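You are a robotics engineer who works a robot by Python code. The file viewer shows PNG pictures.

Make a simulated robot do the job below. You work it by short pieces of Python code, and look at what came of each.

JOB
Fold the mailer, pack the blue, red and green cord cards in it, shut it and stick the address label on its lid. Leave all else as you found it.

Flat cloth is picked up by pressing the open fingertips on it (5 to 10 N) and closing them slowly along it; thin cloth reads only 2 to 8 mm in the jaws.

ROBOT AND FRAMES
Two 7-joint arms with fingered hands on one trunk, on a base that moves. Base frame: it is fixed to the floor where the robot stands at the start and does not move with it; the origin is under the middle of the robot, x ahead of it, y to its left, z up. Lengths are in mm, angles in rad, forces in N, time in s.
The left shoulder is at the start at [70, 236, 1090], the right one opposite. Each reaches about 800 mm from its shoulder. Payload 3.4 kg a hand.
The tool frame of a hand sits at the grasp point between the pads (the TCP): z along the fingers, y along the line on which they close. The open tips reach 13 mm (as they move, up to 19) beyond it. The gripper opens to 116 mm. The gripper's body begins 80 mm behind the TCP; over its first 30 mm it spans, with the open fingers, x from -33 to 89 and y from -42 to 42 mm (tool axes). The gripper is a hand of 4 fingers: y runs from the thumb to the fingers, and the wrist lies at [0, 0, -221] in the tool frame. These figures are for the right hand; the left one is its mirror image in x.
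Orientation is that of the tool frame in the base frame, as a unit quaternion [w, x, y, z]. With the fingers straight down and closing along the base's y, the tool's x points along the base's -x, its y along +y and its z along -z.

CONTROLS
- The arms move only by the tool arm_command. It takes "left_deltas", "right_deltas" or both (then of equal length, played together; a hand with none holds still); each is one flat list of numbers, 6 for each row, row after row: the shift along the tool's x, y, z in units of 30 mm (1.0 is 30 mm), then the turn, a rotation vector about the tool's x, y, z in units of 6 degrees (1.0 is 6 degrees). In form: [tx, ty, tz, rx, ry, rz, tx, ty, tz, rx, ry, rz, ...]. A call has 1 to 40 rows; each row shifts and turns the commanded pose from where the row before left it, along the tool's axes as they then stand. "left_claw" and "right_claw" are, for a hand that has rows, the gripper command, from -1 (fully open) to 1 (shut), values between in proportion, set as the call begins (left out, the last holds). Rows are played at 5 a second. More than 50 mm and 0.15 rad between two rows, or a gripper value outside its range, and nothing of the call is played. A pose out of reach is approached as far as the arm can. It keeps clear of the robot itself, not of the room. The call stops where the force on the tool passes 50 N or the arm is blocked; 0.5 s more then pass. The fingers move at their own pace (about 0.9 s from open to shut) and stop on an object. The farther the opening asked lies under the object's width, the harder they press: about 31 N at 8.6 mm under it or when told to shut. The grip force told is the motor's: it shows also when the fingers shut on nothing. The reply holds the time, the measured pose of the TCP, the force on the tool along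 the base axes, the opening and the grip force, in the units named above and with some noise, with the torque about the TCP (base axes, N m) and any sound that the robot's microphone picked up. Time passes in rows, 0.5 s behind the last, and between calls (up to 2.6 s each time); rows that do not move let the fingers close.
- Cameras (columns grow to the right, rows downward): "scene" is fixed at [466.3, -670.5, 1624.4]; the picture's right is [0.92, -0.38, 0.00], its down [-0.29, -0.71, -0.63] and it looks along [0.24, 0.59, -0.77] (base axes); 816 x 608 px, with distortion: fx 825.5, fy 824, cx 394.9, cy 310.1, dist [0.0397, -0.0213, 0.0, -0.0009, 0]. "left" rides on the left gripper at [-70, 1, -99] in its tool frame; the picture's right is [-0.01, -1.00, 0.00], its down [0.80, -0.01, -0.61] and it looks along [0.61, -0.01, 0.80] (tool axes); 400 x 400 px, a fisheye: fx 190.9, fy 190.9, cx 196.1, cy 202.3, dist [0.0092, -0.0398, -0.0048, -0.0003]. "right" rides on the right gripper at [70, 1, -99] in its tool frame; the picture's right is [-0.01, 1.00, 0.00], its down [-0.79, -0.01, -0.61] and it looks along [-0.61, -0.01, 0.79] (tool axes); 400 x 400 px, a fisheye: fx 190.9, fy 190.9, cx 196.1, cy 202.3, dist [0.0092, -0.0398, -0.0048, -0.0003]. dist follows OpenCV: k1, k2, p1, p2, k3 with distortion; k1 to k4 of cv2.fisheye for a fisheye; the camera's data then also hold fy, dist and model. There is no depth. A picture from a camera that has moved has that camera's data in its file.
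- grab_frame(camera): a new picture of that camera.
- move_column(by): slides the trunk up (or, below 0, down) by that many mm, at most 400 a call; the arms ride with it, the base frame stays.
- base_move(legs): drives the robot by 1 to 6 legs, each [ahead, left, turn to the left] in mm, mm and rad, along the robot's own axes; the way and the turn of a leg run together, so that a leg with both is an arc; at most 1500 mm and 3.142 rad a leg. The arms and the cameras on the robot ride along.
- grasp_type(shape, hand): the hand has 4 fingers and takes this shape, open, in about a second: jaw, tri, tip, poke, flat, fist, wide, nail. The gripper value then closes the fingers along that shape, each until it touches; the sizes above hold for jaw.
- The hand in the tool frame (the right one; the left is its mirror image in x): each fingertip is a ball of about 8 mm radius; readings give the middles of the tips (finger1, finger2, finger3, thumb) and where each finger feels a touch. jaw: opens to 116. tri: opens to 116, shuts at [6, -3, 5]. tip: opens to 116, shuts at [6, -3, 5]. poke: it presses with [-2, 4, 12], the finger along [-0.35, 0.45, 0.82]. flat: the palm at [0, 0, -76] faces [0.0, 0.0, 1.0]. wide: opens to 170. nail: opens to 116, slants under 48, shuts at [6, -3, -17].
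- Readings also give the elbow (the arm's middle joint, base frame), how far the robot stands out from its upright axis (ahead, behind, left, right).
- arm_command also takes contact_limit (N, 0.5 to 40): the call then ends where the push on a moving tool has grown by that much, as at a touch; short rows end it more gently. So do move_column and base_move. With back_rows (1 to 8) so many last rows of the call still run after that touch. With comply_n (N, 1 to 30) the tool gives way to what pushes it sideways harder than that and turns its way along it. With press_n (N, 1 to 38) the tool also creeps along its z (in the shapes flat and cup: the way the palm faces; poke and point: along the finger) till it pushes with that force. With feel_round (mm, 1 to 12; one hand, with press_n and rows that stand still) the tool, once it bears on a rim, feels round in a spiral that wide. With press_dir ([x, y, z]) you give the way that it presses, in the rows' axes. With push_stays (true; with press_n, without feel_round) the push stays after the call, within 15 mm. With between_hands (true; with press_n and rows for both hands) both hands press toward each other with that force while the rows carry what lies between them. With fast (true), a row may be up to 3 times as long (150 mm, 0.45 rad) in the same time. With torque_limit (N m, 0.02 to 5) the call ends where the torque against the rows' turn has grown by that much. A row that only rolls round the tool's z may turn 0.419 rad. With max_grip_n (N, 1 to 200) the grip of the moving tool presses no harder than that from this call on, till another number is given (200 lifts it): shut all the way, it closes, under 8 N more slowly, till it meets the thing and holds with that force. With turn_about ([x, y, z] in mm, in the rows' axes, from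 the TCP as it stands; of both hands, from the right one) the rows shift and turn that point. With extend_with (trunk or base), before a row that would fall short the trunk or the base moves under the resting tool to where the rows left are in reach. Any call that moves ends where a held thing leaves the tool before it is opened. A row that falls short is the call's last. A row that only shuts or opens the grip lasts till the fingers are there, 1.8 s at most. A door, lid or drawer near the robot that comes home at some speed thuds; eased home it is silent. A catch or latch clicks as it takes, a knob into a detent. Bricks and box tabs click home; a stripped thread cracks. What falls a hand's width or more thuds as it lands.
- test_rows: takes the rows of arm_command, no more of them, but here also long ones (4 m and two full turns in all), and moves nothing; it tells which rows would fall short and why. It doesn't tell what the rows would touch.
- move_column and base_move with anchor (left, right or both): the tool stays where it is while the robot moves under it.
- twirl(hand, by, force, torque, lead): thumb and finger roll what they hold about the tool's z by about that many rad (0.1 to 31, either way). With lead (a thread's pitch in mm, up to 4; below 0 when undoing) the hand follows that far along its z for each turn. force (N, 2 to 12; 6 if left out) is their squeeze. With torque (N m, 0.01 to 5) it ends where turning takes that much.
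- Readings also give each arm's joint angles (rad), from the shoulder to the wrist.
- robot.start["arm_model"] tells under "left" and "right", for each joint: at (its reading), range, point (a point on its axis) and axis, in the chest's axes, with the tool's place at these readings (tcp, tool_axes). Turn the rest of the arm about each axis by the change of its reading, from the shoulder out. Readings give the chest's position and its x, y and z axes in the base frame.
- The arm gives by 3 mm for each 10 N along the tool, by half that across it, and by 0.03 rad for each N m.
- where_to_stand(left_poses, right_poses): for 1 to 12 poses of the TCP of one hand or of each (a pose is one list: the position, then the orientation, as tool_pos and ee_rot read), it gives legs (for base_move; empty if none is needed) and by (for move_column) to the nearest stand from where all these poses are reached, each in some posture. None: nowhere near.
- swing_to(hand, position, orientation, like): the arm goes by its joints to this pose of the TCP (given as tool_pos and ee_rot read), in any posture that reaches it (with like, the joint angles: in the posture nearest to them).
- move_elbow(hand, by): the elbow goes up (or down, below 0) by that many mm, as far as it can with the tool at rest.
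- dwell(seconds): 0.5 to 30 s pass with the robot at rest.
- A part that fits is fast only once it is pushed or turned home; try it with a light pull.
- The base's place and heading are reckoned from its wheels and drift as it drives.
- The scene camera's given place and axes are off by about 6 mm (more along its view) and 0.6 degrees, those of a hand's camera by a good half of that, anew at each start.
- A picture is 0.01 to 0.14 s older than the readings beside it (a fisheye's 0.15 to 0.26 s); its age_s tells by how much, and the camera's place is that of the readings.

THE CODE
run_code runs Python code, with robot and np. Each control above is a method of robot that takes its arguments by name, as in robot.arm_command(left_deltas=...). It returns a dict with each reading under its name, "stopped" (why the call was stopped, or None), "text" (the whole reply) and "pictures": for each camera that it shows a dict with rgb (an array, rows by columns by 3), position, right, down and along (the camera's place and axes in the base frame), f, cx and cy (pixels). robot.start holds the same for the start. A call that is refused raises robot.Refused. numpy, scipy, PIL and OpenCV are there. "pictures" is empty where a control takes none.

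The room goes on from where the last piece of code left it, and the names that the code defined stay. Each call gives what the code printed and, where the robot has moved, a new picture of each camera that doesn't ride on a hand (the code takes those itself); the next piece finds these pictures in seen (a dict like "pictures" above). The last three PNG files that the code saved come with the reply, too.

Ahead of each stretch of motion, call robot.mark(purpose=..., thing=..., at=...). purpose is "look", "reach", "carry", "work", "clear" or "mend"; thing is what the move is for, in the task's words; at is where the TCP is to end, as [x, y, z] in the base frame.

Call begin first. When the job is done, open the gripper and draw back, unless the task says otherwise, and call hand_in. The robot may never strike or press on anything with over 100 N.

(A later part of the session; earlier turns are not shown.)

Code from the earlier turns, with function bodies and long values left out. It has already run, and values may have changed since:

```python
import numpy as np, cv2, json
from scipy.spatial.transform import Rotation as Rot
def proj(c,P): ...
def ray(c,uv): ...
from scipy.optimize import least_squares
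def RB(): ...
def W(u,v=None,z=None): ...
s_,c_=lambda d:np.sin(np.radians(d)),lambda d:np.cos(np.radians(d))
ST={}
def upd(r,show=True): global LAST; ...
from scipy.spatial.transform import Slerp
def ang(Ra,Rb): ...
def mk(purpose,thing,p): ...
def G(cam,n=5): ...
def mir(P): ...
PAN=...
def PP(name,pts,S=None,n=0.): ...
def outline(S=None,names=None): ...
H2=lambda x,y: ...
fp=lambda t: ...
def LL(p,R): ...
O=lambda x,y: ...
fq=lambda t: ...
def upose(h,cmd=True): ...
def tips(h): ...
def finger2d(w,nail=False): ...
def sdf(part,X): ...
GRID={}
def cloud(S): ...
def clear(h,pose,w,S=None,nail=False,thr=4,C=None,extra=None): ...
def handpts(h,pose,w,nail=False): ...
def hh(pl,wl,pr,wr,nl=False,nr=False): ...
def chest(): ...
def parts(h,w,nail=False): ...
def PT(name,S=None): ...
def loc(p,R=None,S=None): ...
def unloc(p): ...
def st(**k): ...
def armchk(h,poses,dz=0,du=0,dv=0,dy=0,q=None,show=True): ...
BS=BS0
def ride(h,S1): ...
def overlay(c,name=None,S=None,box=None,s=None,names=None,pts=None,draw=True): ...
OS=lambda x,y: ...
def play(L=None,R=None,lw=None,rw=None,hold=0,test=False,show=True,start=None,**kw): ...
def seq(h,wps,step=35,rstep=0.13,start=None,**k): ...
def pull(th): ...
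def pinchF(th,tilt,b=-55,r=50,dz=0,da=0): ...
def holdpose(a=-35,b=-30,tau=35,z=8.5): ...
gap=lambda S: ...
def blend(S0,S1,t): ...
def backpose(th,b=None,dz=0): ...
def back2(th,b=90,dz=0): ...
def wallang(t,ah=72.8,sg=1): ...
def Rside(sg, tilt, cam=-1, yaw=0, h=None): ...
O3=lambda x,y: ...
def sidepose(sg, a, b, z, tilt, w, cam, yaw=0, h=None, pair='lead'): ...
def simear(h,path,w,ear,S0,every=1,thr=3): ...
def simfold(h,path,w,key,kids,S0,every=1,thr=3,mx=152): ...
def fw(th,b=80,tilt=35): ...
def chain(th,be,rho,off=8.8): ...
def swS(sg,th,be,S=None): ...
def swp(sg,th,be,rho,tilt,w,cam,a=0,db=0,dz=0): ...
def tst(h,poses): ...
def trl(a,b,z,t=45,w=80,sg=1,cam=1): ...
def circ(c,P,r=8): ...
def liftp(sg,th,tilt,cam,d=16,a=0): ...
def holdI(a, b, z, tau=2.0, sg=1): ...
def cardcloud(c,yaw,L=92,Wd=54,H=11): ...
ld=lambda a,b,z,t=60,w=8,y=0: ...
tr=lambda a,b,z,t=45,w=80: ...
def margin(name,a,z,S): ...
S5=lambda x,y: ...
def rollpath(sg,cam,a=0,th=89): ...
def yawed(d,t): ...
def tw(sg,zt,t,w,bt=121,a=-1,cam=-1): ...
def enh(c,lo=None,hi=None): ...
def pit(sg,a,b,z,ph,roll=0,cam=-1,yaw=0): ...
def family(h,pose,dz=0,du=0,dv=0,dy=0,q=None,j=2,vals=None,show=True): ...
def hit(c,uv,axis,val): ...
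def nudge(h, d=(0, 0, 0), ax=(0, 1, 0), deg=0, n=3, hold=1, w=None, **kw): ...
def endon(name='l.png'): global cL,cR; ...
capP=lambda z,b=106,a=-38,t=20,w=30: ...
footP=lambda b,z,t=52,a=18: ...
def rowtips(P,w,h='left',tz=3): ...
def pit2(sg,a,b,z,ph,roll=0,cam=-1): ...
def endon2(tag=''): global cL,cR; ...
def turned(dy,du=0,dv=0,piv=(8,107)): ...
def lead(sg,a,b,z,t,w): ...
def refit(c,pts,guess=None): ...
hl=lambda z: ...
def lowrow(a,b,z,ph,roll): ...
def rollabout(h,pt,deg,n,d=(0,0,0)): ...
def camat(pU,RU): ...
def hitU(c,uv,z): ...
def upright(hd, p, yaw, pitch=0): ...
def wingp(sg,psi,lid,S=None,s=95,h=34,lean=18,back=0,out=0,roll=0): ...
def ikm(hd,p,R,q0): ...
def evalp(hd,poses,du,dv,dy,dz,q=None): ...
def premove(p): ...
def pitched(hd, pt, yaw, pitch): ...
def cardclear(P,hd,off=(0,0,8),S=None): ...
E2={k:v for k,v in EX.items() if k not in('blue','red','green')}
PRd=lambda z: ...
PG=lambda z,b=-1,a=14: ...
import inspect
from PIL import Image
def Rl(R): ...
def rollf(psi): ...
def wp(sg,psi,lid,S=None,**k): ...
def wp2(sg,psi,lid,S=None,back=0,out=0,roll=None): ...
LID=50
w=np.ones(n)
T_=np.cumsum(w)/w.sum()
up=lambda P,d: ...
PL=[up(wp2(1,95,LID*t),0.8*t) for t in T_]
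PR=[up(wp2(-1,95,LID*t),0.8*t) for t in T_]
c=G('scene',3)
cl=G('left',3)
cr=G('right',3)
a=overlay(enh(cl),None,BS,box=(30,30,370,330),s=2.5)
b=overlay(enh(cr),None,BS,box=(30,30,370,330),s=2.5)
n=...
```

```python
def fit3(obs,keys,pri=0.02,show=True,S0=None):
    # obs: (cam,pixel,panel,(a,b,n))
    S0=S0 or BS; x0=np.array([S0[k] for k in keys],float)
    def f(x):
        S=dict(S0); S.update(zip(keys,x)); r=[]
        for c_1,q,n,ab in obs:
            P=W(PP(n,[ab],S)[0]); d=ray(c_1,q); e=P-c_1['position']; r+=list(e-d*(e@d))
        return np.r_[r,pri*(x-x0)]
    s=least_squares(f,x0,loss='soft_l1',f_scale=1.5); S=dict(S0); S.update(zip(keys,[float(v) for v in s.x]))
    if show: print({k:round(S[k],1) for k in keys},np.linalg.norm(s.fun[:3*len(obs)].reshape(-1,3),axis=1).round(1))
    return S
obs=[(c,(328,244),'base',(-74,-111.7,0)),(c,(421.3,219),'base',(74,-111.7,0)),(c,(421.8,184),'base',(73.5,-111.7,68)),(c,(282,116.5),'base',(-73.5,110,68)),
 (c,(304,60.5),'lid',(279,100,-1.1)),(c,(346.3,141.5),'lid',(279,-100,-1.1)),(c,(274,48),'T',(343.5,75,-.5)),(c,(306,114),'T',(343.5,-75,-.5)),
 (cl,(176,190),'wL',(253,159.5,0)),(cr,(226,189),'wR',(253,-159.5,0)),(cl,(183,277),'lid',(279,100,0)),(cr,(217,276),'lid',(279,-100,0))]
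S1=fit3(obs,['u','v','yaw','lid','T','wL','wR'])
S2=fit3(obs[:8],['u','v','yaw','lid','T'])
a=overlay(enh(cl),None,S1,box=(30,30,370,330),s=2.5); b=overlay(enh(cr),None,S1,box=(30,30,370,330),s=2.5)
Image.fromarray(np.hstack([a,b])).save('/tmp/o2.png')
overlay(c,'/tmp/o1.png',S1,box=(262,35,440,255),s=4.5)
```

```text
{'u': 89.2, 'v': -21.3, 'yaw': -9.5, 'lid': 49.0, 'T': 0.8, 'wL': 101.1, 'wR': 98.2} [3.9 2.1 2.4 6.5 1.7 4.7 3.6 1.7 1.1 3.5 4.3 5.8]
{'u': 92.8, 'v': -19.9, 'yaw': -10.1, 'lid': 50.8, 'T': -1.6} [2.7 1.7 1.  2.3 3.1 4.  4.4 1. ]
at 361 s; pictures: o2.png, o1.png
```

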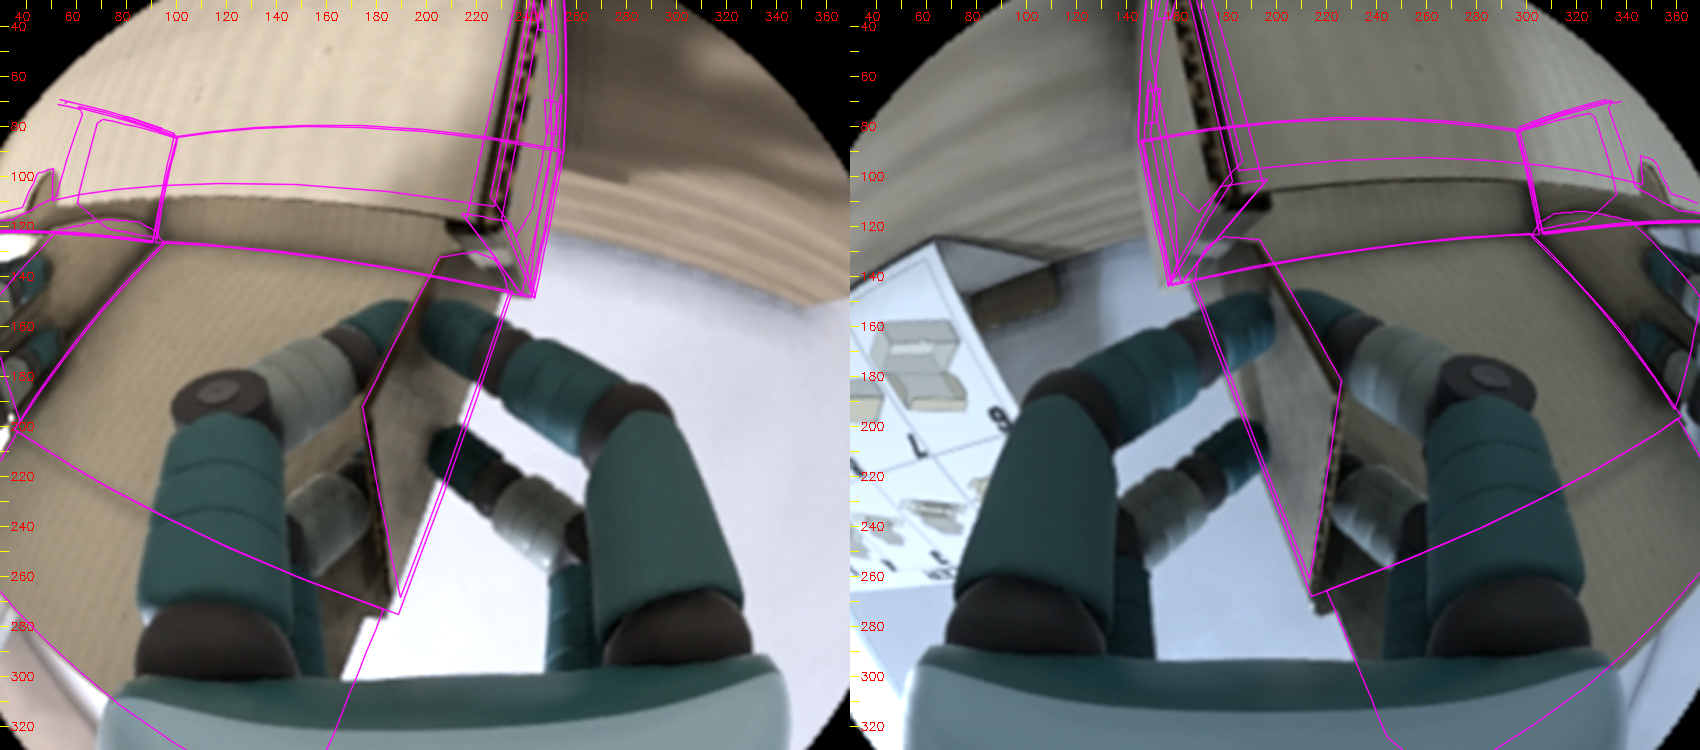

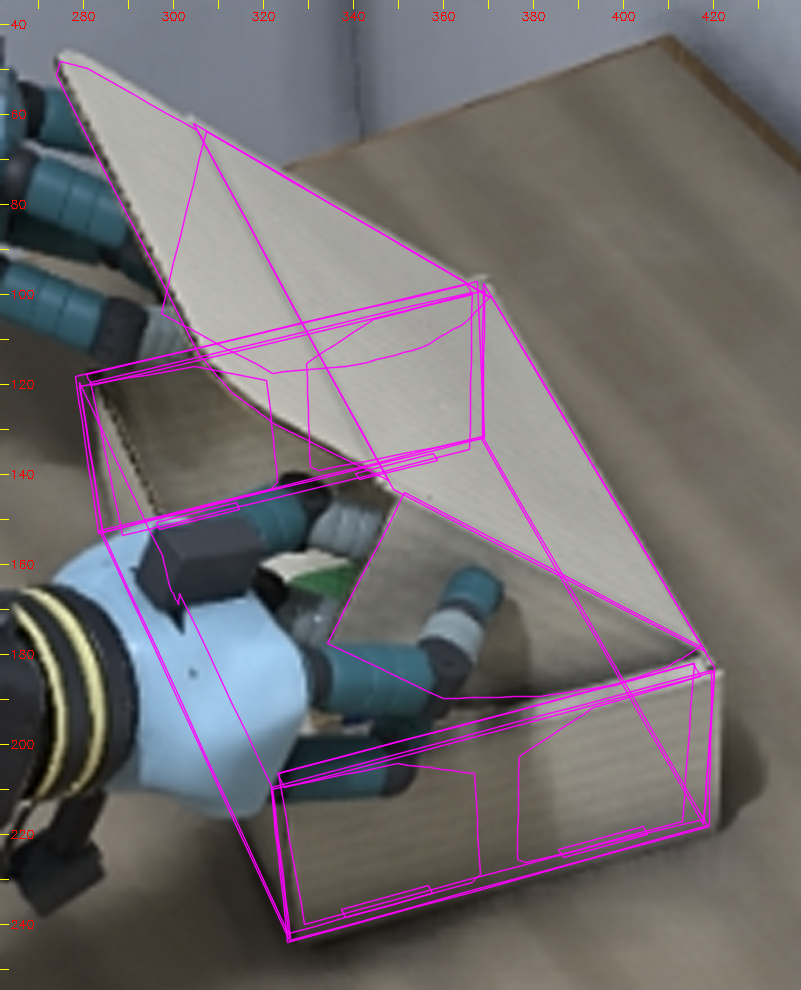

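```python
def f(x):
    S=dict(BS,u=x[0],v=x[1],yaw=x[2],lid=x[3],T=0,wL=x[4],wR=x[5]); dL,dT,dW=x[6:9]; r=[]
    for c_1,q,n,ab in obs2:
        ab=list(ab)
        if n=='lid' and ab[0]>270: ab[0]+=dL
        if n=='T': ab[0]+=dT
        if n in('wL','wR'): ab[0]+=dW
        P=W(PP(n,[ab],S)[0]); d=ray(c_1,q); e=P-c_1['position']; r+=list(e-d*(e@d))
    return np.array(r)
obs2=obs+[(cr,(197,108),'base',(-73.5,-102,67)),(cl,(208,118),'base',(-73.5,102,67))][:0]
s=least_squares(f,[92,-20,-10,50,98,98,0,0,0],loss='soft_l1',f_scale=1.5); print(s.x.round(1),np.linalg.norm(s.fun.reshape(-1,3),axis=1).round(1))
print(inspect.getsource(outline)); print(type(GRID),GRID['T'].shape)
```

```text
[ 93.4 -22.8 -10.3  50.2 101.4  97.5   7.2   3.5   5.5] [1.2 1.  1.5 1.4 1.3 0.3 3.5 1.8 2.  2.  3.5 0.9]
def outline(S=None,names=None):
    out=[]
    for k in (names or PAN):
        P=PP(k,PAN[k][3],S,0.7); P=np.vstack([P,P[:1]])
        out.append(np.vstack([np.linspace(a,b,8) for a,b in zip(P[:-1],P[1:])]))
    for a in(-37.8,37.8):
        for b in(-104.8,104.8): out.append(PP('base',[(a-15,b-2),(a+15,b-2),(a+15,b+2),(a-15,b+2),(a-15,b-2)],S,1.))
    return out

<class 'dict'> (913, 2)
at 361 s; pictures: none, as the robot has not moved
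```

```python
PAN0=dict(PAN); GRID0=dict(GRID)
LL,LT=142.5,62.5
PAN['lid']=('B',(141,0),(0,-1),[(141,-100),(141+LL,-100),(141+LL,100),(141,100)])
x0=141+LL; x1=x0+LT
PAN['T']=('lid',(x0,0),(0,-1),[(x0,-95.5),(x1-19.5,-95.5),(x1-6.5,-89),(x1,-75),(x1,75),(x1-6.5,89),(x1-19.5,95.5),(x0,95.5)])
for k,sg in(('wL',1),('wR',-1)):
    PAN[k]=PAN0[k][:3]+([(141+(a-141)*1.035,b) for a,b in PAN0[k][3]],)
from matplotlib.path import Path as _P
```

```text
Traceback (most recent call last):
  File "code238", line 8, in <module>
    from matplotlib.path import Path as _P
ModuleNotFoundError: No module named 'matplotlib'
at 361 s; pictures: none, as the robot has not moved
```

```python
def mkgrid(poly,st_=4):
    poly=np.array(poly,np.float32); lo,hi=poly.min(0),poly.max(0)
    P=[(x,y) for x in np.arange(lo[0],hi[0],st_) for y in np.arange(lo[1],hi[1],st_) if cv2.pointPolygonTest(poly,(float(x),float(y)),False)>=0]
    E=[np.linspace(a,b,max(2,int(np.linalg.norm(b-a)/2))) for a,b in zip(poly,np.roll(poly,-1,0))]
    return np.vstack([np.array(P)]+E)
for k in('lid','T','wL','wR'): GRID[k]=mkgrid(PAN[k][3])
BS.update(u=92.9,v=-21.8,yaw=-10.2,lid=50.0,wL=99,wR=97,T=0)
lam=lambda S:180-S['B']-S['lid']
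RHO=9.9
def ballc(l,ph,r):
    g=l-ph; H=np.array([72.8+68.2*c_(BS['B'])-LL*c_(l),68.1+LL*s_(l)])
    return H+r*np.array([-c_(g),s_(g)])+RHO*np.array([s_(g),c_(g)])
def flappose(l,ph,p,r,b=-10,lift=0):
    C=ballc(l,ph,r)+lift*np.array([s_(l-ph),c_(l-ph)]); R=upright('right',(0,0,0),0,p)[1]
    return loc(np.array([C[0],b,C[1]])-R@np.array([-19,0,5.]),R)
def Sof(l,ph,**k): return st(lid=180-BS['B']-l,T=ph,**k)
print(lam(BS),[unloc(PP('T',[(x1,0)],BS)[0]).round(1)],ballc(lam(BS),0,54))
pL=upose('left',False); pR=upose('right',False)
print('now',clear('right',pR,2,thr=8),clear('left',pL,2,thr=8))
L0=lam(BS); r0=54; p0_=10
traj=[(L0,0,10),(L0,12,12),(L0,25,15),(L0,45,22),(L0,65,30),(40,85,38),(35,98,44),(31,105,48),(26,105,50),(22,104,50)]
ps=[]
for l,ph,p in traj:
    r=r0+8.8*np.radians((p-p0_)+((l-ph)-L0)); P=flappose(l,ph,p,r); S=Sof(l,ph,wL=90,wR=90); ps.append((f'{ph}',P))
    print((round(l),ph,p),'r',round(r,1),'C',ballc(l,ph,r).round(1),'tip',unloc(PP('T',[(x1,0)],S)[0])[[0,2]].round(1),[x for x in clear('right',P,116,S,thr=8) if x[2] not in('f2d','f3d') or x[1]!='T'],'hh',hh(pL,2,P,116) if ph<30 else '', 'Lflap',[x for x in clear('left',pL,2,Sof(l,ph),thr=10) if x[1]=='T'][:1] if ph<50 else '')
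print(evalp('right',ps,0,0,0,0))
```

```text
42.5 [array([-75.4,   0. , 206.6])] [-62.41181141 208.15252143]
now [(-3.7, 'wR', 'f1d'), (-2.2, 'wR', 'f2d'), (-0.9, 'wR', 'f1m'), (0.7, 'wR', 'f2m'), (1.5, 'wR', 'f3d'), (3.0, 'wR', 'thd'), (6.8, 'lid', 'f2d')] [(-4.2, 'wL', 'f1d'), (-1.6, 'wL', 'f2d'), (-0.9, 'wL', 'f1m'), (0.7, 'wL', 'f3d'), (1.6, 'wL', 'f2m'), (3.3, 'wL', 'thd'), (7.4, 'iL', 'thd'), (7.4, 'sL', 'thd')]
(42, 0, 10) r 54.0 C [-62.4 208.2] tip [-75.4 206.6] [] hh (35.9, 'f1d') Lflap []
(42, 12, 12) r 52.5 C [-69.5 199.5] tip [-83.1 196.1] [] hh (31.2, 'f1d') Lflap []
(42, 25, 15) r 50.9 C [-74.9 189.1] tip [-88.9 183.2] [] hh (28.0, 'f2d') Lflap [(9.8, 'T', 'body')]
(42, 45, 22) r 48.9 C [-78.6 172.1] tip [-91.7 161.7] [] hh  Lflap [(-2.9, 'T', 'f2p')]
(42, 65, 30) r 47.1 C [-76.6 155.5] tip [-87.  140.5] [] hh  Lflap 
(40, 85, 38) r 44.9 C [-72.1 135. ] tip [-77.6 115.5] [] hh  Lflap 
(35, 98, 44) r 43.0 C [-69.3 116. ] tip [-69.3  94.2] [] hh  Lflap 
(31, 105, 48) r 41.9 C [-67.4 103.9] tip [-63.6  81.4] [] hh  Lflap 
(26, 105, 50) r 41.5 C [-69.9  91.7] tip [-64.2  69.3] [] hh  Lflap 
(22, 104, 50) r 41.0 C [-71.9  82.2] tip [-65.   59.6] [(6.5, 'F', 'f3d'), (6.6, 'F', 'f2d')] hh  Lflap 
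0:0.44(j6) | 12:0.46(j6) | 25:0.48(j6) | 45:0.51(j6) | 65:0.52(j6) | 85:0.48(j2) | 98:0.45(j2) | 105:0.44(j2) | 105:0.43(j2) | 104:0.43(j2)
at 361 s; pictures: none, as the robot has not moved
```

```python
BF=-5
Sw=st(wR=88)   # right wing sprung out against the wall
p,R=upose('right',False)
A1=(p-R[:,2]*44,R)
F0=flappose(L0,0,10,54,b=BF,lift=14)
sl=Slerp([0,1],Rot.from_matrix([R,F0[1]]))
A2=(loc((-112,-128,150))[0],sl(0.22).as_matrix())
A3=(loc((-132,-75,200))[0],sl(0.62).as_matrix())
A4=(loc((-108,-22,236))[0],sl(0.92).as_matrix())
P1=seq('right',[A1,A2],step=24,start=(p,R),rnd=0.4)
for P in P1: print(unloc(P[0]).round(),clear('right',P,40,Sw,thr=16,extra=E2)[:3],hh(pL,2,P,40))
P2=seq('right',[A3,A4,F0],step=28,start=A2,rnd=0.5)
for i,P in enumerate(P2):
    w=min(116,40+26*(i+1)); print(unloc(P[0]).round(),w,clear('right',P,w,Sw,thr=20,extra=E2)[:3],hh(pL,2,P,w))
print(tst('right',P1+P2)); q=armchk('right',(P1+P2)[::2])
```

```text
[ -27. -103.  110.] [(10.9, 'lid', 'f2d'), (14.5, 'oR', 'thd'), (14.5, 'sR', 'thd')] (119.4, 'f1p')
[ -46. -110.  118.] [(8.8, 'wR', 'f2d'), (13.0, 'wR', 'f1d')] (129.8, 'f1p')
[ -65. -116.  127.] [] (138.9, 'f1m')
[ -84. -121.  136.] [] (147.7, 'f1d')
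[-103. -126.  145.] [] (157.9, 'f1d')
[-112. -128.  150.] [] (163.7, 'f1d')
[-115. -121.  157.] 66 [] (148.7, 'f2d')
[-120. -106.  171.] 92 [] (128.9, 'f2d')
[-126.  -91.  185.] 116 [] (110.2, 'f2d')
[-130.  -76.  199.] 116 [] (99.5, 'f2d')
[-124.  -57.  212.] 116 [] (85.5, 'f2d')
[-115.  -38.  225.] 116 [] (70.5, 'f1d')
[-103.  -21.  232.] 116 [(18.7, 'T', 'f3d'), (19.5, 'T', 'f2d')] (58.2, 'f1d')
[-83. -10. 225.] 116 [(11.6, 'T', 'f3d'), (12.2, 'T', 'f2d'), (17.7, 'T', 'thd')] (44.6, 'f1d')
[-73.  -5. 220.] 116 [(7.0, 'T', 'f1d'), (7.0, 'T', 'thd'), (15.1, 'T', 'f2d')] (39.9, 'f1d')
every row is in reach
  e 0.0 [ 0.81  0.73 -1.51  2.08 -0.36 -1.07  0.14] elb [-267. -434.  245.] wr [-155. -156.  191.]
  e 0.0 [ 0.79  0.81 -1.52  2.26 -0.32 -1.17  0.11] elb [-281. -449.  252.] wr [-191. -160.  215.]
  e 0.0 [ 0.84  0.83 -1.48  2.43 -0.08 -1.36  0.01] elb [-278. -455.  262.] wr [-215. -156.  263.]
  e 0.0 [ 0.88  0.78 -1.43  2.47  0.1  -1.49 -0.03] elb [-263. -445.  264.] wr [-215. -145.  292.]
  e 0.0 [ 0.98  0.53 -1.26  2.36  0.5  -1.77 -0.07] elb [-212. -394.  267.] wr [-186. -103.  357.]
  e 0.0 [ 1.08  0.28 -1.13  2.11  0.78 -1.95 -0.1 ] elb [-174. -334.  281.] wr [-137.  -61.  411.]
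  e 0.0 [ 1.21  0.08 -1.08  1.72  0.98 -2.01 -0.16] elb [-149. -281.  314.] wr [-66. -20. 447.]
  e 0.0 [ 1.25 -0.   -1.09  1.48  0.99 -1.95 -0.27] elb [-145. -260.  324.] wr [-17.  -7. 438.]
at 361 s; pictures: scene
```

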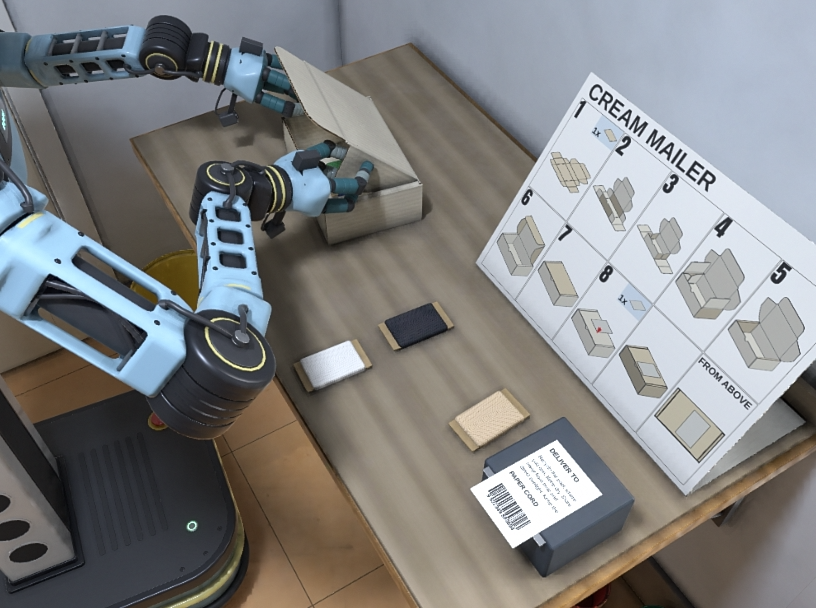

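```python
C0=flappose(L0,0,10,54,b=BF); F0=(C0[0]+np.array([0,0,14.]),C0[1])
A4=(loc((-108,-22,238))[0],sl(0.92).as_matrix())
p,R=upose('right',False)
P1=[(p,R)]*2+seq('right',[A1,A2],step=24,start=(p,R),rnd=0.4)
mk('clear','mailer lid wing',A2[0])
play(R=P1,rw=40,start={'right':(p,R)})
c=G('scene',3); overlay(c,'/tmp/o0.png',st(wR=88),box=(262,35,440,255),s=4.5)
if LAST['stopped'] is None:
    P2=seq('right',[A3,A4,F0],step=28,rnd=0.5)
    mk('reach','mailer tuck flap',F0[0])
    play(R=P2,rw=116)
BS['wR']=88
c=G('scene',3); cl=G('left',3); cr=G('right',3)
overlay(c,'/tmp/o1.png',BS,box=(230,0,490,300),s=3.5)
a=overlay(enh(cl),None,BS,box=(30,30,370,330),s=2.5); b=overlay(enh(cr),None,BS,box=(30,30,370,330),s=2.5)
Image.fromarray(np.hstack([a,b])).save('/tmp/o2.png')
for h in('left','right'): print(h,np.array([unloc(x) for x in tips(h)]).round(1),ST[h+'_joint angles'])
```

```text
t 364.0 stopped: None
  left U [ 89.1  78.2 105.7] z [ 0.81 -0.46 -0.37] y [-0.42 -0.89  0.2 ] F [-0.2  0.3  1.4] w 0.2 g 12.3 elb [-340.  348.  158.]
  right U [ -40.3 -127.6  148.6] z [ 0.82  0.12 -0.56] y [-0.03  0.98  0.18] F [ 0.4 -0.7 -0.3] w 40.8 g 0.1 elb [-279. -456.  260.]
  | left_touch: [[-18.5, 5.2, 3.2], [18.3, 3.0, 2.9], [19.2, -0.2, 6.0], [-18.8, 0.0, 6.3]]
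  | right joints allow a turn about the tool's z of: [4.189, -4.189]
t 366.2 stopped: None
  left U [ 90.2  77.8 105.1] z [ 0.81 -0.46 -0.37] y [-0.42 -0.89  0.2 ] F [-1.3  0.9  0.9] w 0.2 g 12.2 elb [-346.  349.  159.]
  right U [ 11.5 -13.7 222.5] z [ 0.17 -0.03 -0.99] y [ 0.18  0.98 -0.  ] F [ 0.8 -0.4 -0.3] w 115.8 g 0.0 elb [-133. -283.  370.]
  | left_touch: [[-19.7, 5.7, 3.0], [18.3, 2.8, 4.0], [19.1, -1.0, 6.1], [-19.2, -0.4, 6.5]]
  | right joints allow a turn about the tool's z of: [3.142, -2.793]
left [[-26.2  85.5  87.7]
 [-11.3  90.1 123.4]
 [ -7.2 103.  120.1]
 [-22.6  98.1  85.2]] [-0.136, 0.557, -0.309, 2.101, -2.864, 0.564, 2.004]
right [[-99.4  59.7 214.7]
 [-60.7  59.4 220.4]
 [-62.7 -72.8 221.7]
 [-98.5 -72.5 215.1]] [1.442, 0.08, -1.3, 1.524, 1.25, -1.803, -0.14]
at 366 s; pictures: scene, o0.png, o1.png, o2.png
```

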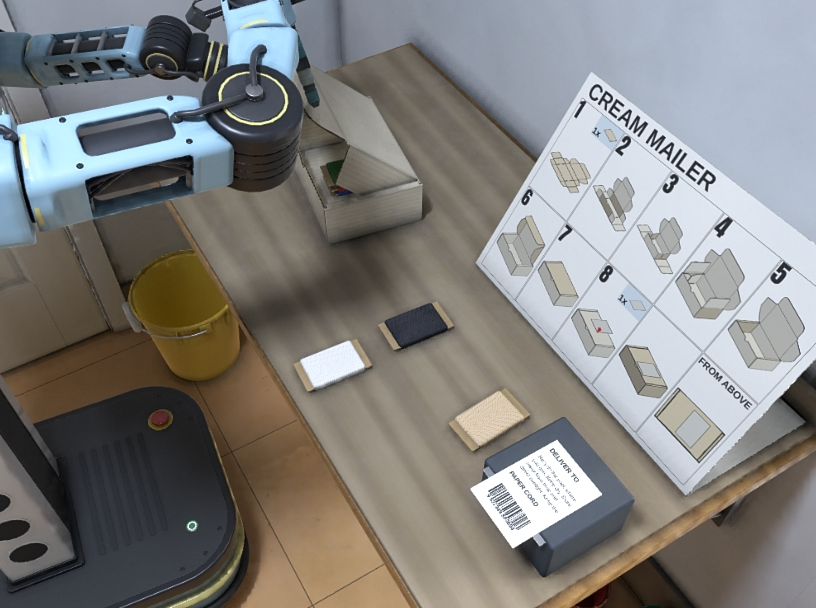

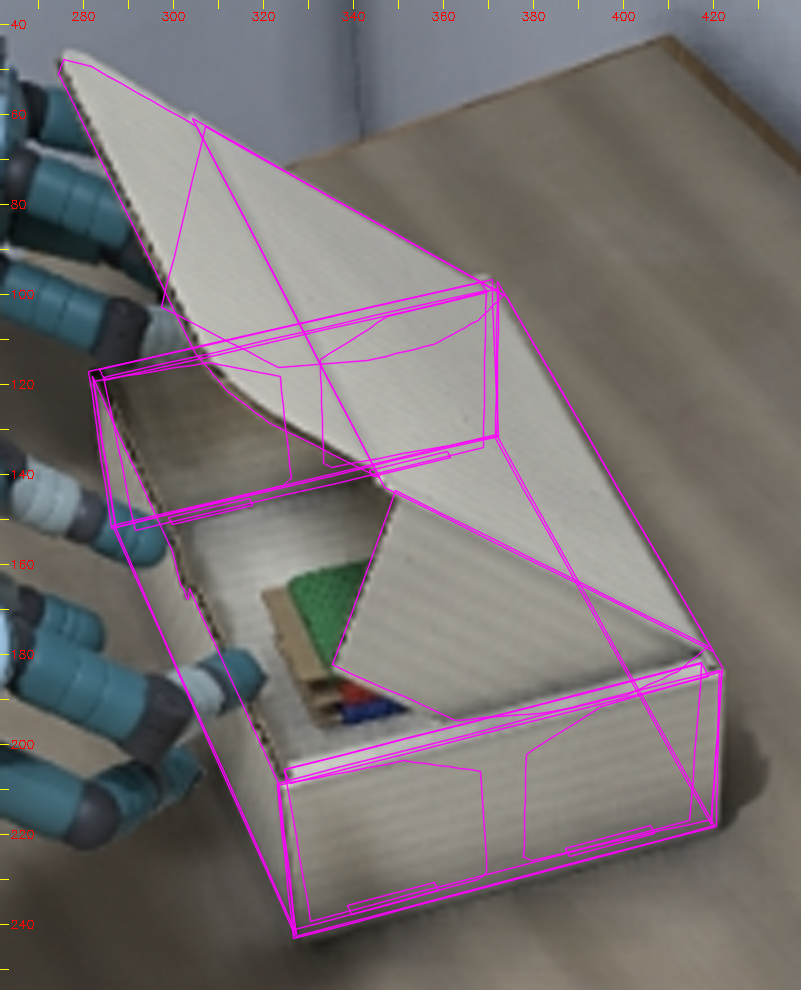

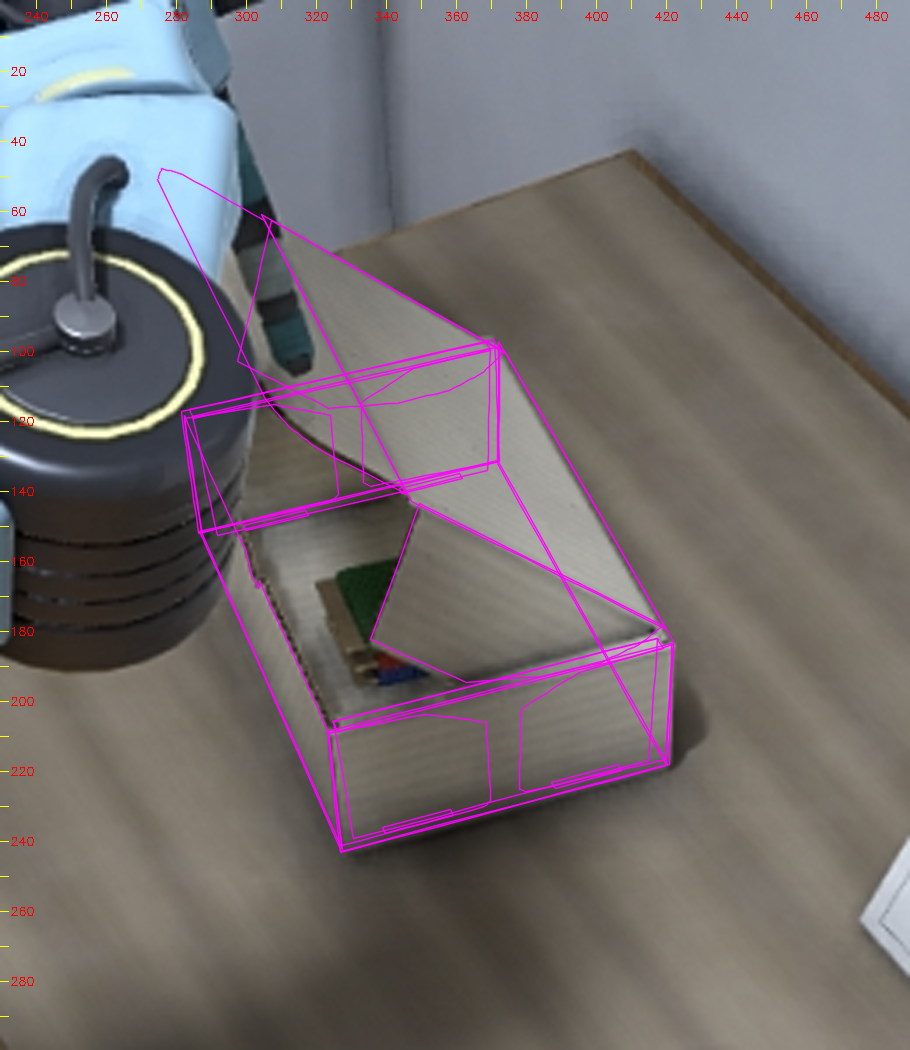

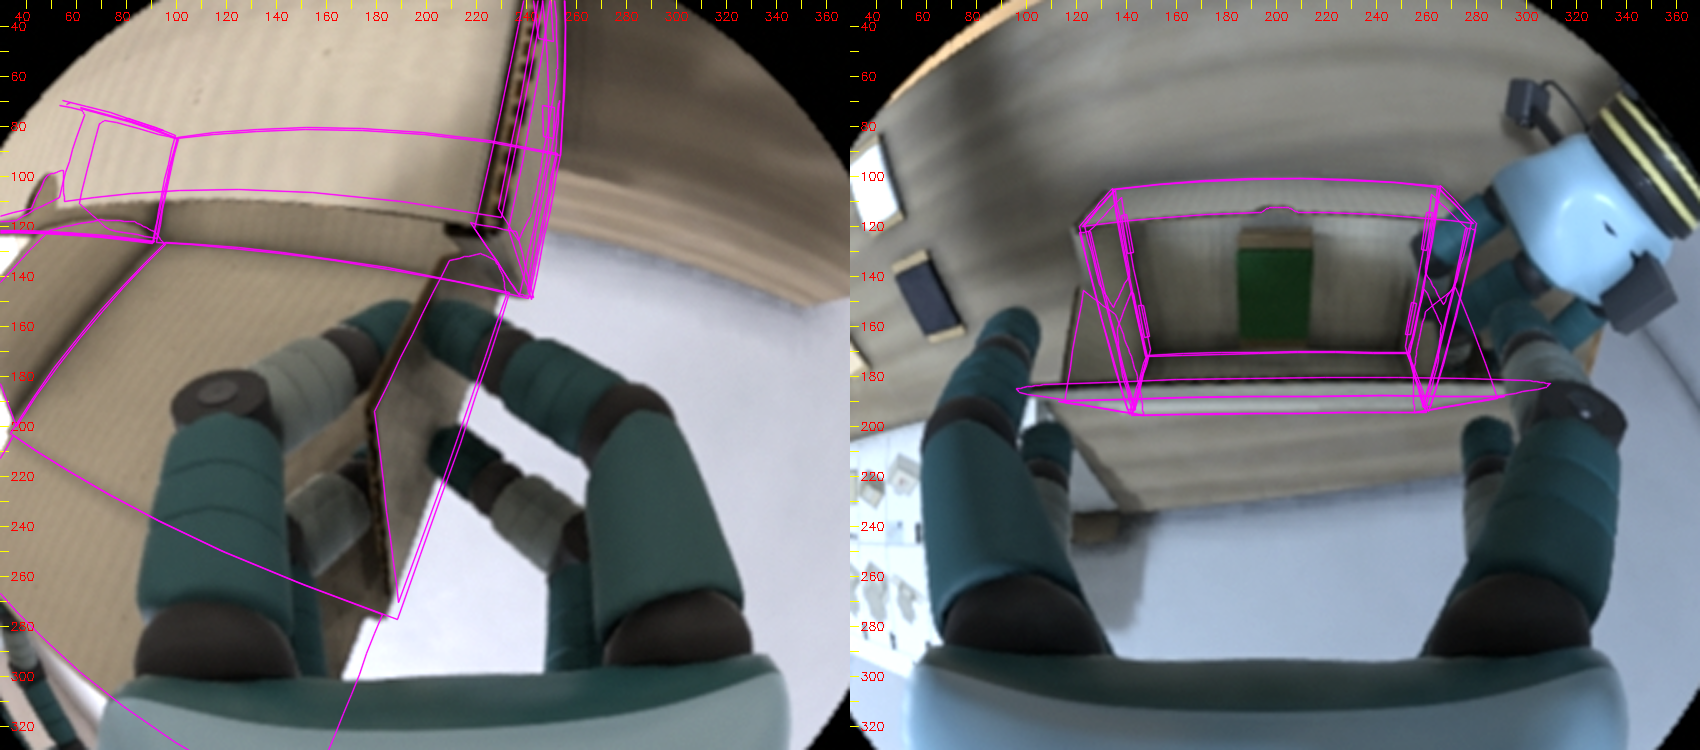

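```python
S25=Sof(L0,24,wL=88,wR=88)
PR25=flappose(L0,24,15,51,b=BF)
p,R=upose('left',False)
HP=sidepose(1,-10,113,78,25,116,-1); HPh=sidepose(1,-10,117,94,25,116,-1)
print(unloc(HP[0]).round(1),clear('left',HP,116,S25,thr=14),clear('left',HP,116,Sof(0,90,wL=88,wR=88),thr=14))
sl=Slerp([0,1],Rot.from_matrix([R,HP[1]])); print(np.degrees(ang(R,HP[1])))
B1=(p-R[:,2]*30+loc((0,4,0))[0]-loc((0,0,0))[0],R)
B2=(loc((-62,130,118))[0],sl(0.06).as_matrix())
B3=(loc((-72,180,122))[0],sl(0.25).as_matrix())
B4=(loc((-35,205,105))[0],sl(0.75).as_matrix())
P1=seq('left',[B1,B2,B3],step=22,start=(p,R),rnd=0.4)
for P in P1: print(unloc(P[0]).round(),clear('left',P,40,S25,thr=16,extra=E2)[:3],hh(P,40,PR25,116))
P2=seq('left',[B4,HPh],step=26,start=B3,rnd=0.6)
for i,P in enumerate(P2):
    w=min(116,40+26*(i+1)); print(unloc(P[0]).round(),w,clear('left',P,w,S25,thr=20,extra=E2)[:3],hh(P,w,PR25,116))
print(tst('left',P1+P2+[HP])); q=armchk('left',(P1+P2+[HP]))
```

```text
[-10.  174.9  54.6] [(0.9, 'oL', 'f1d'), (0.9, 'oL', 'f2d'), (1.0, 'sL', 'f1d'), (1.0, 'sL', 'f2d'), (3.0, 'wL', 'f1d'), (3.5, 'wL', 'f2d'), (4.2, 'iL', 'f1d'), (4.3, 'iL', 'f2d'), (7.4, 'eFL', 'f1d'), (12.4, 'wL', 'f1m'), (13.4, 'wL', 'f2m')] [(0.9, 'oL', 'f1d'), (0.9, 'oL', 'f2d'), (1.0, 'sL', 'f1d'), (1.0, 'sL', 'f2d'), (4.2, 'iL', 'f1d'), (4.3, 'iL', 'f2d'), (7.4, 'eFL', 'f1d'), (7.4, 'lid', 'f1d'), (7.4, 'lid', 'f2d'), (8.1, 'wL', 'f1d'), (8.1, 'wL', 'f2d')]
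65.97084703011332
[-29. 102. 109.] [(12.4, 'T', 'body'), (12.8, 'oL', 'thd'), (12.8, 'sL', 'thd')] (23.3, 'f2d')
[-47. 112. 116.] [(6.7, 'wL', 'f2d'), (11.3, 'wL', 'f1d'), (13.5, 'T', 'f2p')] (21.0, 'f2d')
[-60. 128. 118.] [(8.2, 'wL', 'f2d'), (12.6, 'wL', 'f1d'), (14.3, 'T', 'f2p')] (24.7, 'f1d')
[-66. 149. 119.] [] (40.7, 'f1d')
[-70. 170. 121.] [] (60.5, 'f1d')
[-72. 180. 122.] [] (70.8, 'f1d')
[-68. 183. 120.] 66 [] (70.8, 'f1d')
[-60. 188. 117.] 92 [] (71.6, 'f2d')
[-52. 193. 113.] 116 [] (73.0, 'f2d')
[-44. 199. 109.] 116 [] (82.8, 'f2d')
[-36. 202. 104.] 116 [] (87.4, 'f2d')
[-26. 196.  93.] 116 [] (89.1, 'f2d')
[-15. 185.  78.] 116 [(12.2, 'wL', 'f1d'), (13.4, 'wL', 'f2d')] (92.9, 'f2d')
[-10. 179.  71.] 116 [(6.8, 'wL', 'f1d'), (7.8, 'wL', 'f2d'), (16.8, 'wL', 'f1m')] (96.1, 'f2d')
every row is in reach
  e 0.0 [-0.16  0.57 -0.29  2.12 -2.86  0.57  2.01] elb [-348.  356.  161.] wr [-97. 186. 190.]
  e 0.0 [-0.24  0.62 -0.24  2.2  -2.84  0.56  2.02] elb [-363.  370.  170.] wr [-112.  199.  197.]
  e 0.0 [-0.28  0.71 -0.18  2.25 -2.74  0.6   2.04] elb [-365.  393.  187.] wr [-116.  218.  210.]
  e 0.0 [-0.28  0.83 -0.13  2.26 -2.58  0.65  2.05] elb [-356.  417.  210.] wr [-108.  240.  228.]
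  e 0.0 [-0.28  0.95 -0.07  2.25 -2.39  0.69  2.04] elb [-346.  438.  236.] wr [-97. 261. 245.]
  e 0.0 [-0.29  1.01 -0.04  2.24 -2.29  0.71  2.02] elb [-341.  447.  248.] wr [-91. 272. 253.]
  e 0.0 [-0.21  1.03 -0.07  2.2  -2.21  0.77  2.01] elb [-328.  448.  252.] wr [-78. 274. 261.]
  e 0.0 [-0.04  1.03 -0.16  2.11 -2.07  0.92  1.96] elb [-304.  443.  251.] wr [-49. 278. 274.]
  e 0.0 [ 0.13  0.99 -0.23  2.01 -1.97  1.08  1.92] elb [-280.  434.  247.] wr [-19. 281. 285.]
  e 0.0 [ 0.29  0.94 -0.31  1.88 -1.91  1.24  1.89] elb [-255.  420.  243.] wr [ 13. 283. 293.]
  e 0.0 [ 0.44  0.87 -0.38  1.73 -1.88  1.38  1.86] elb [-228.  404.  241.] wr [ 46. 283. 297.]
  e 0.0 [ 0.58  0.77 -0.46  1.56 -1.88  1.5   1.85] elb [-201.  380.  240.] wr [ 80. 272. 291.]
  e 0.0 [ 0.7   0.66 -0.54  1.36 -1.89  1.59  1.82] elb [-173.  352.  242.] wr [114. 256. 279.]
  e 0.0 [ 0.76  0.6  -0.57  1.24 -1.9   1.63  1.8 ] elb [-160.  336.  245.] wr [131. 248. 271.]
  e 0.0 [ 0.75  0.59 -0.58  1.22 -1.91  1.6   1.78] elb [-161.  332.  240.] wr [131. 244. 255.]
at 366 s; pictures: scene
```

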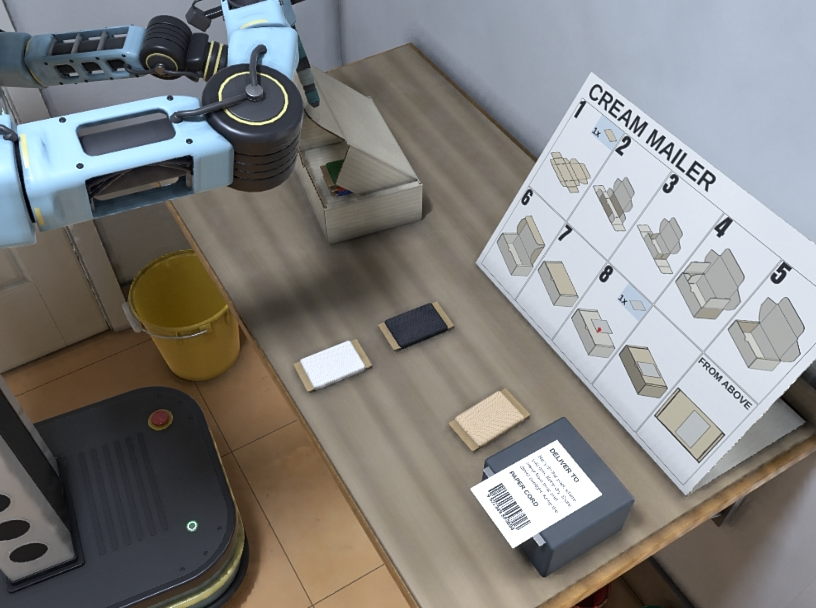

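```python
def rr(l,ph,p,r0=55): return r0+8.8*np.radians((p-10)+((l-ph)-L0))
PR=[flappose(L0,0,10,55,b=BF)]
PR=[((upose('right')[0]+PR[0][0])/2,PR[0][1])]+PR+[flappose(L0,ph,p,rr(L0,ph,p),b=BF) for ph,p in((6,11),(13,12.5),(20,14),(24,15))]
mk('work','mailer tuck flap',PR[-1][0])
play(R=PR,hold=1)
BS['T']=24
c=G('scene',3); cl=G('left',3); cr=G('right',3)
overlay(c,'/tmp/o1.png',BS,box=(262,35,440,255),s=4.5)
a=overlay(enh(cl),None,BS,box=(0,30,370,370),s=2.3); b=overlay(enh(cr),None,BS,box=(30,30,370,370),s=2.3)
Image.fromarray(np.hstack([a,b])).save('/tmp/o2.png')
for h in('right',): print(h,np.array([unloc(x) for x in tips(h)]).round(1),ST[h+'_joint angles'])
```

```text
t 368.3 stopped: None
  left U [ 89.2  77.9 104.9] z [ 0.81 -0.46 -0.36] y [-0.42 -0.89  0.2 ] F [-1.2 -1.5 -2.7] w 0.2 g 12.5 elb [-345.  350.  161.]
  right U [ -1.6  -7.4 192.7] z [ 0.27 -0.03 -0.96] y [0.18 0.98 0.01] F [1.3 2.1 4.1] w 115.8 g 0.0 elb [-140. -292.  353.]
  | left_touch: [[-18.7, 3.7, 2.9], [18.0, 2.7, 3.2], [19.5, -0.5, 5.5], [-19.0, 0.1, 5.6]]
  | right_touch: [-, [-14.1, 74.8, 7.7], -, -]
  | right joints allow a turn about the tool's z of: [3.142, -2.967]
right [[-112.5   63.7  184.2]
 [ -76.    66.6  194.9]
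 [ -76.6  -68.9  192.7]
 [-111.6  -68.5  182.5]] [1.388, 0.113, -1.372, 1.672, 1.129, -1.745, -0.031]
at 368 s; pictures: scene, o1.png, o2.png
```

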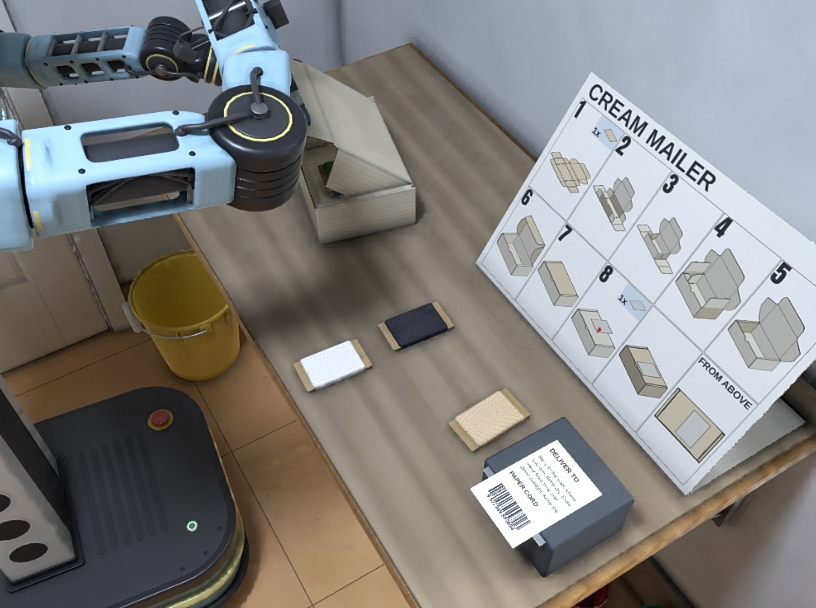

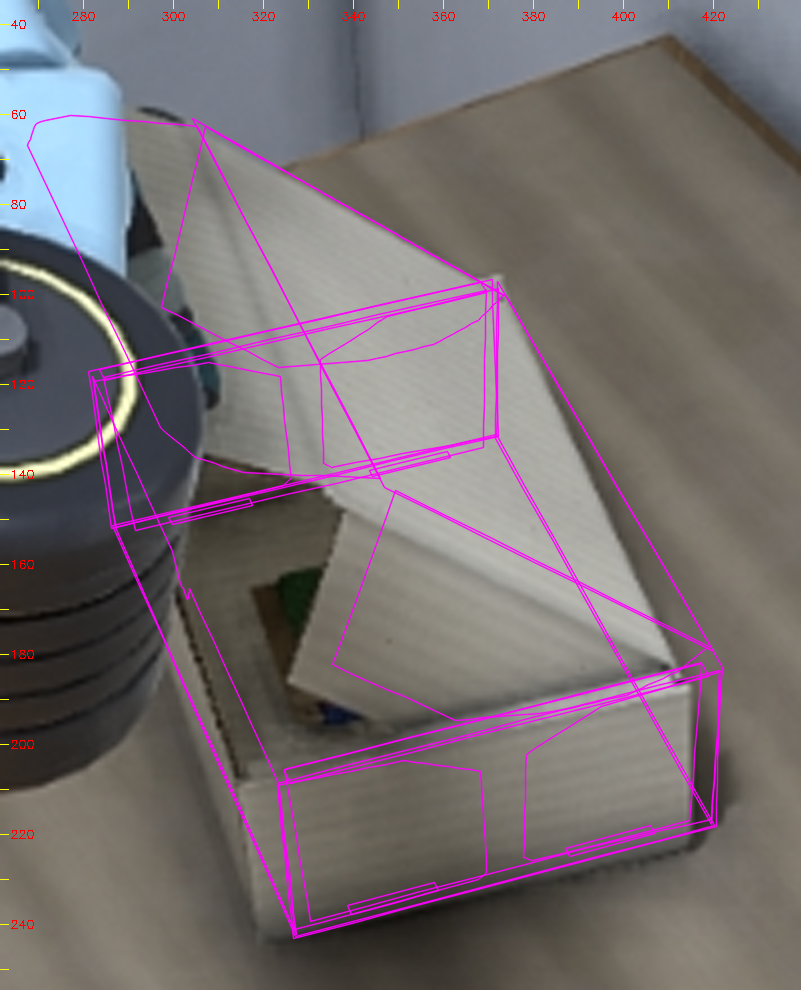

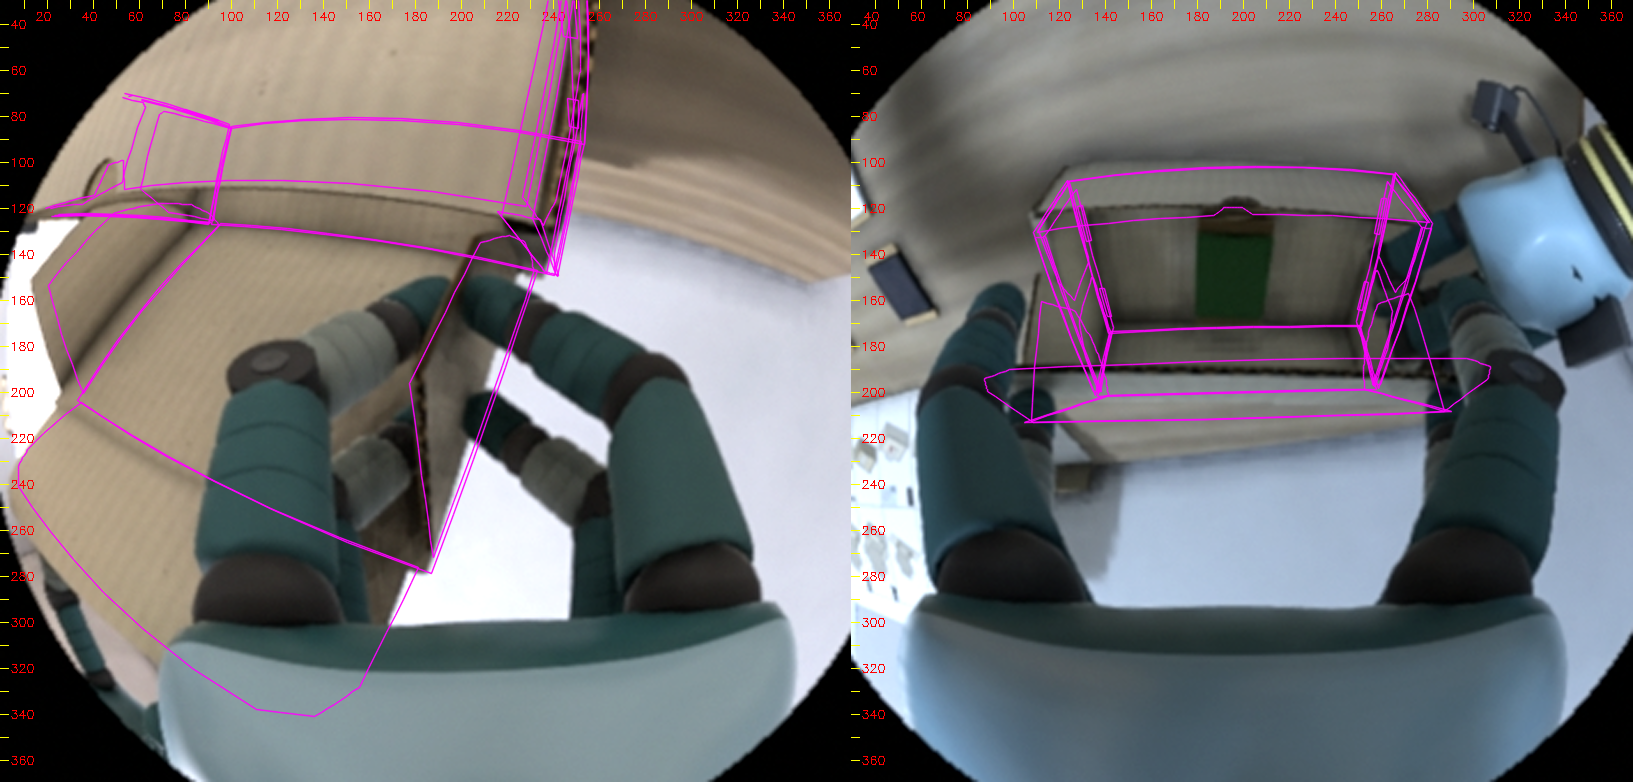

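```python
r=upd(robot.dwell(seconds=1.0),show=False); 
for h in('left','right'): print(h,Rl(np.eye(3))@RB().T@np.array(ST[h+'_mean force']),ST[h+'_torque'],ST.get(h+'_touch'))
c=G('scene',4); cl=G('left',4); cr=G('right',4)
overlay(c,'/tmp/o1.png',BS,box=(280,45,430,255),s=5.5,draw=False)
a=overlay(enh(cl),None,BS,box=(0,90,280,350),s=3.2,draw=False); b=overlay(enh(cr),None,BS,box=(70,80,330,260),s=4.6,draw=False)
Image.fromarray(a).save('/tmp/o2.png'); Image.fromarray(b).save('/tmp/o3.png')
```

```text
left [-1.67471565 -1.56301871 -3.42      ] [0.15, -0.17, 0.05] [[-19.3, 3.8, 3.6], [17.8, 2.8, 3.0], [19.8, 0.4, 5.4], [-18.3, 0.7, 6.2]]
right [1.10165795 1.38836226 4.17      ] [0.31, -0.07, -0.05] [None, [-13.8, 71.3, 9.8], None, None]
at 369 s; pictures: scene, o1.png, o2.png, o3.png
```

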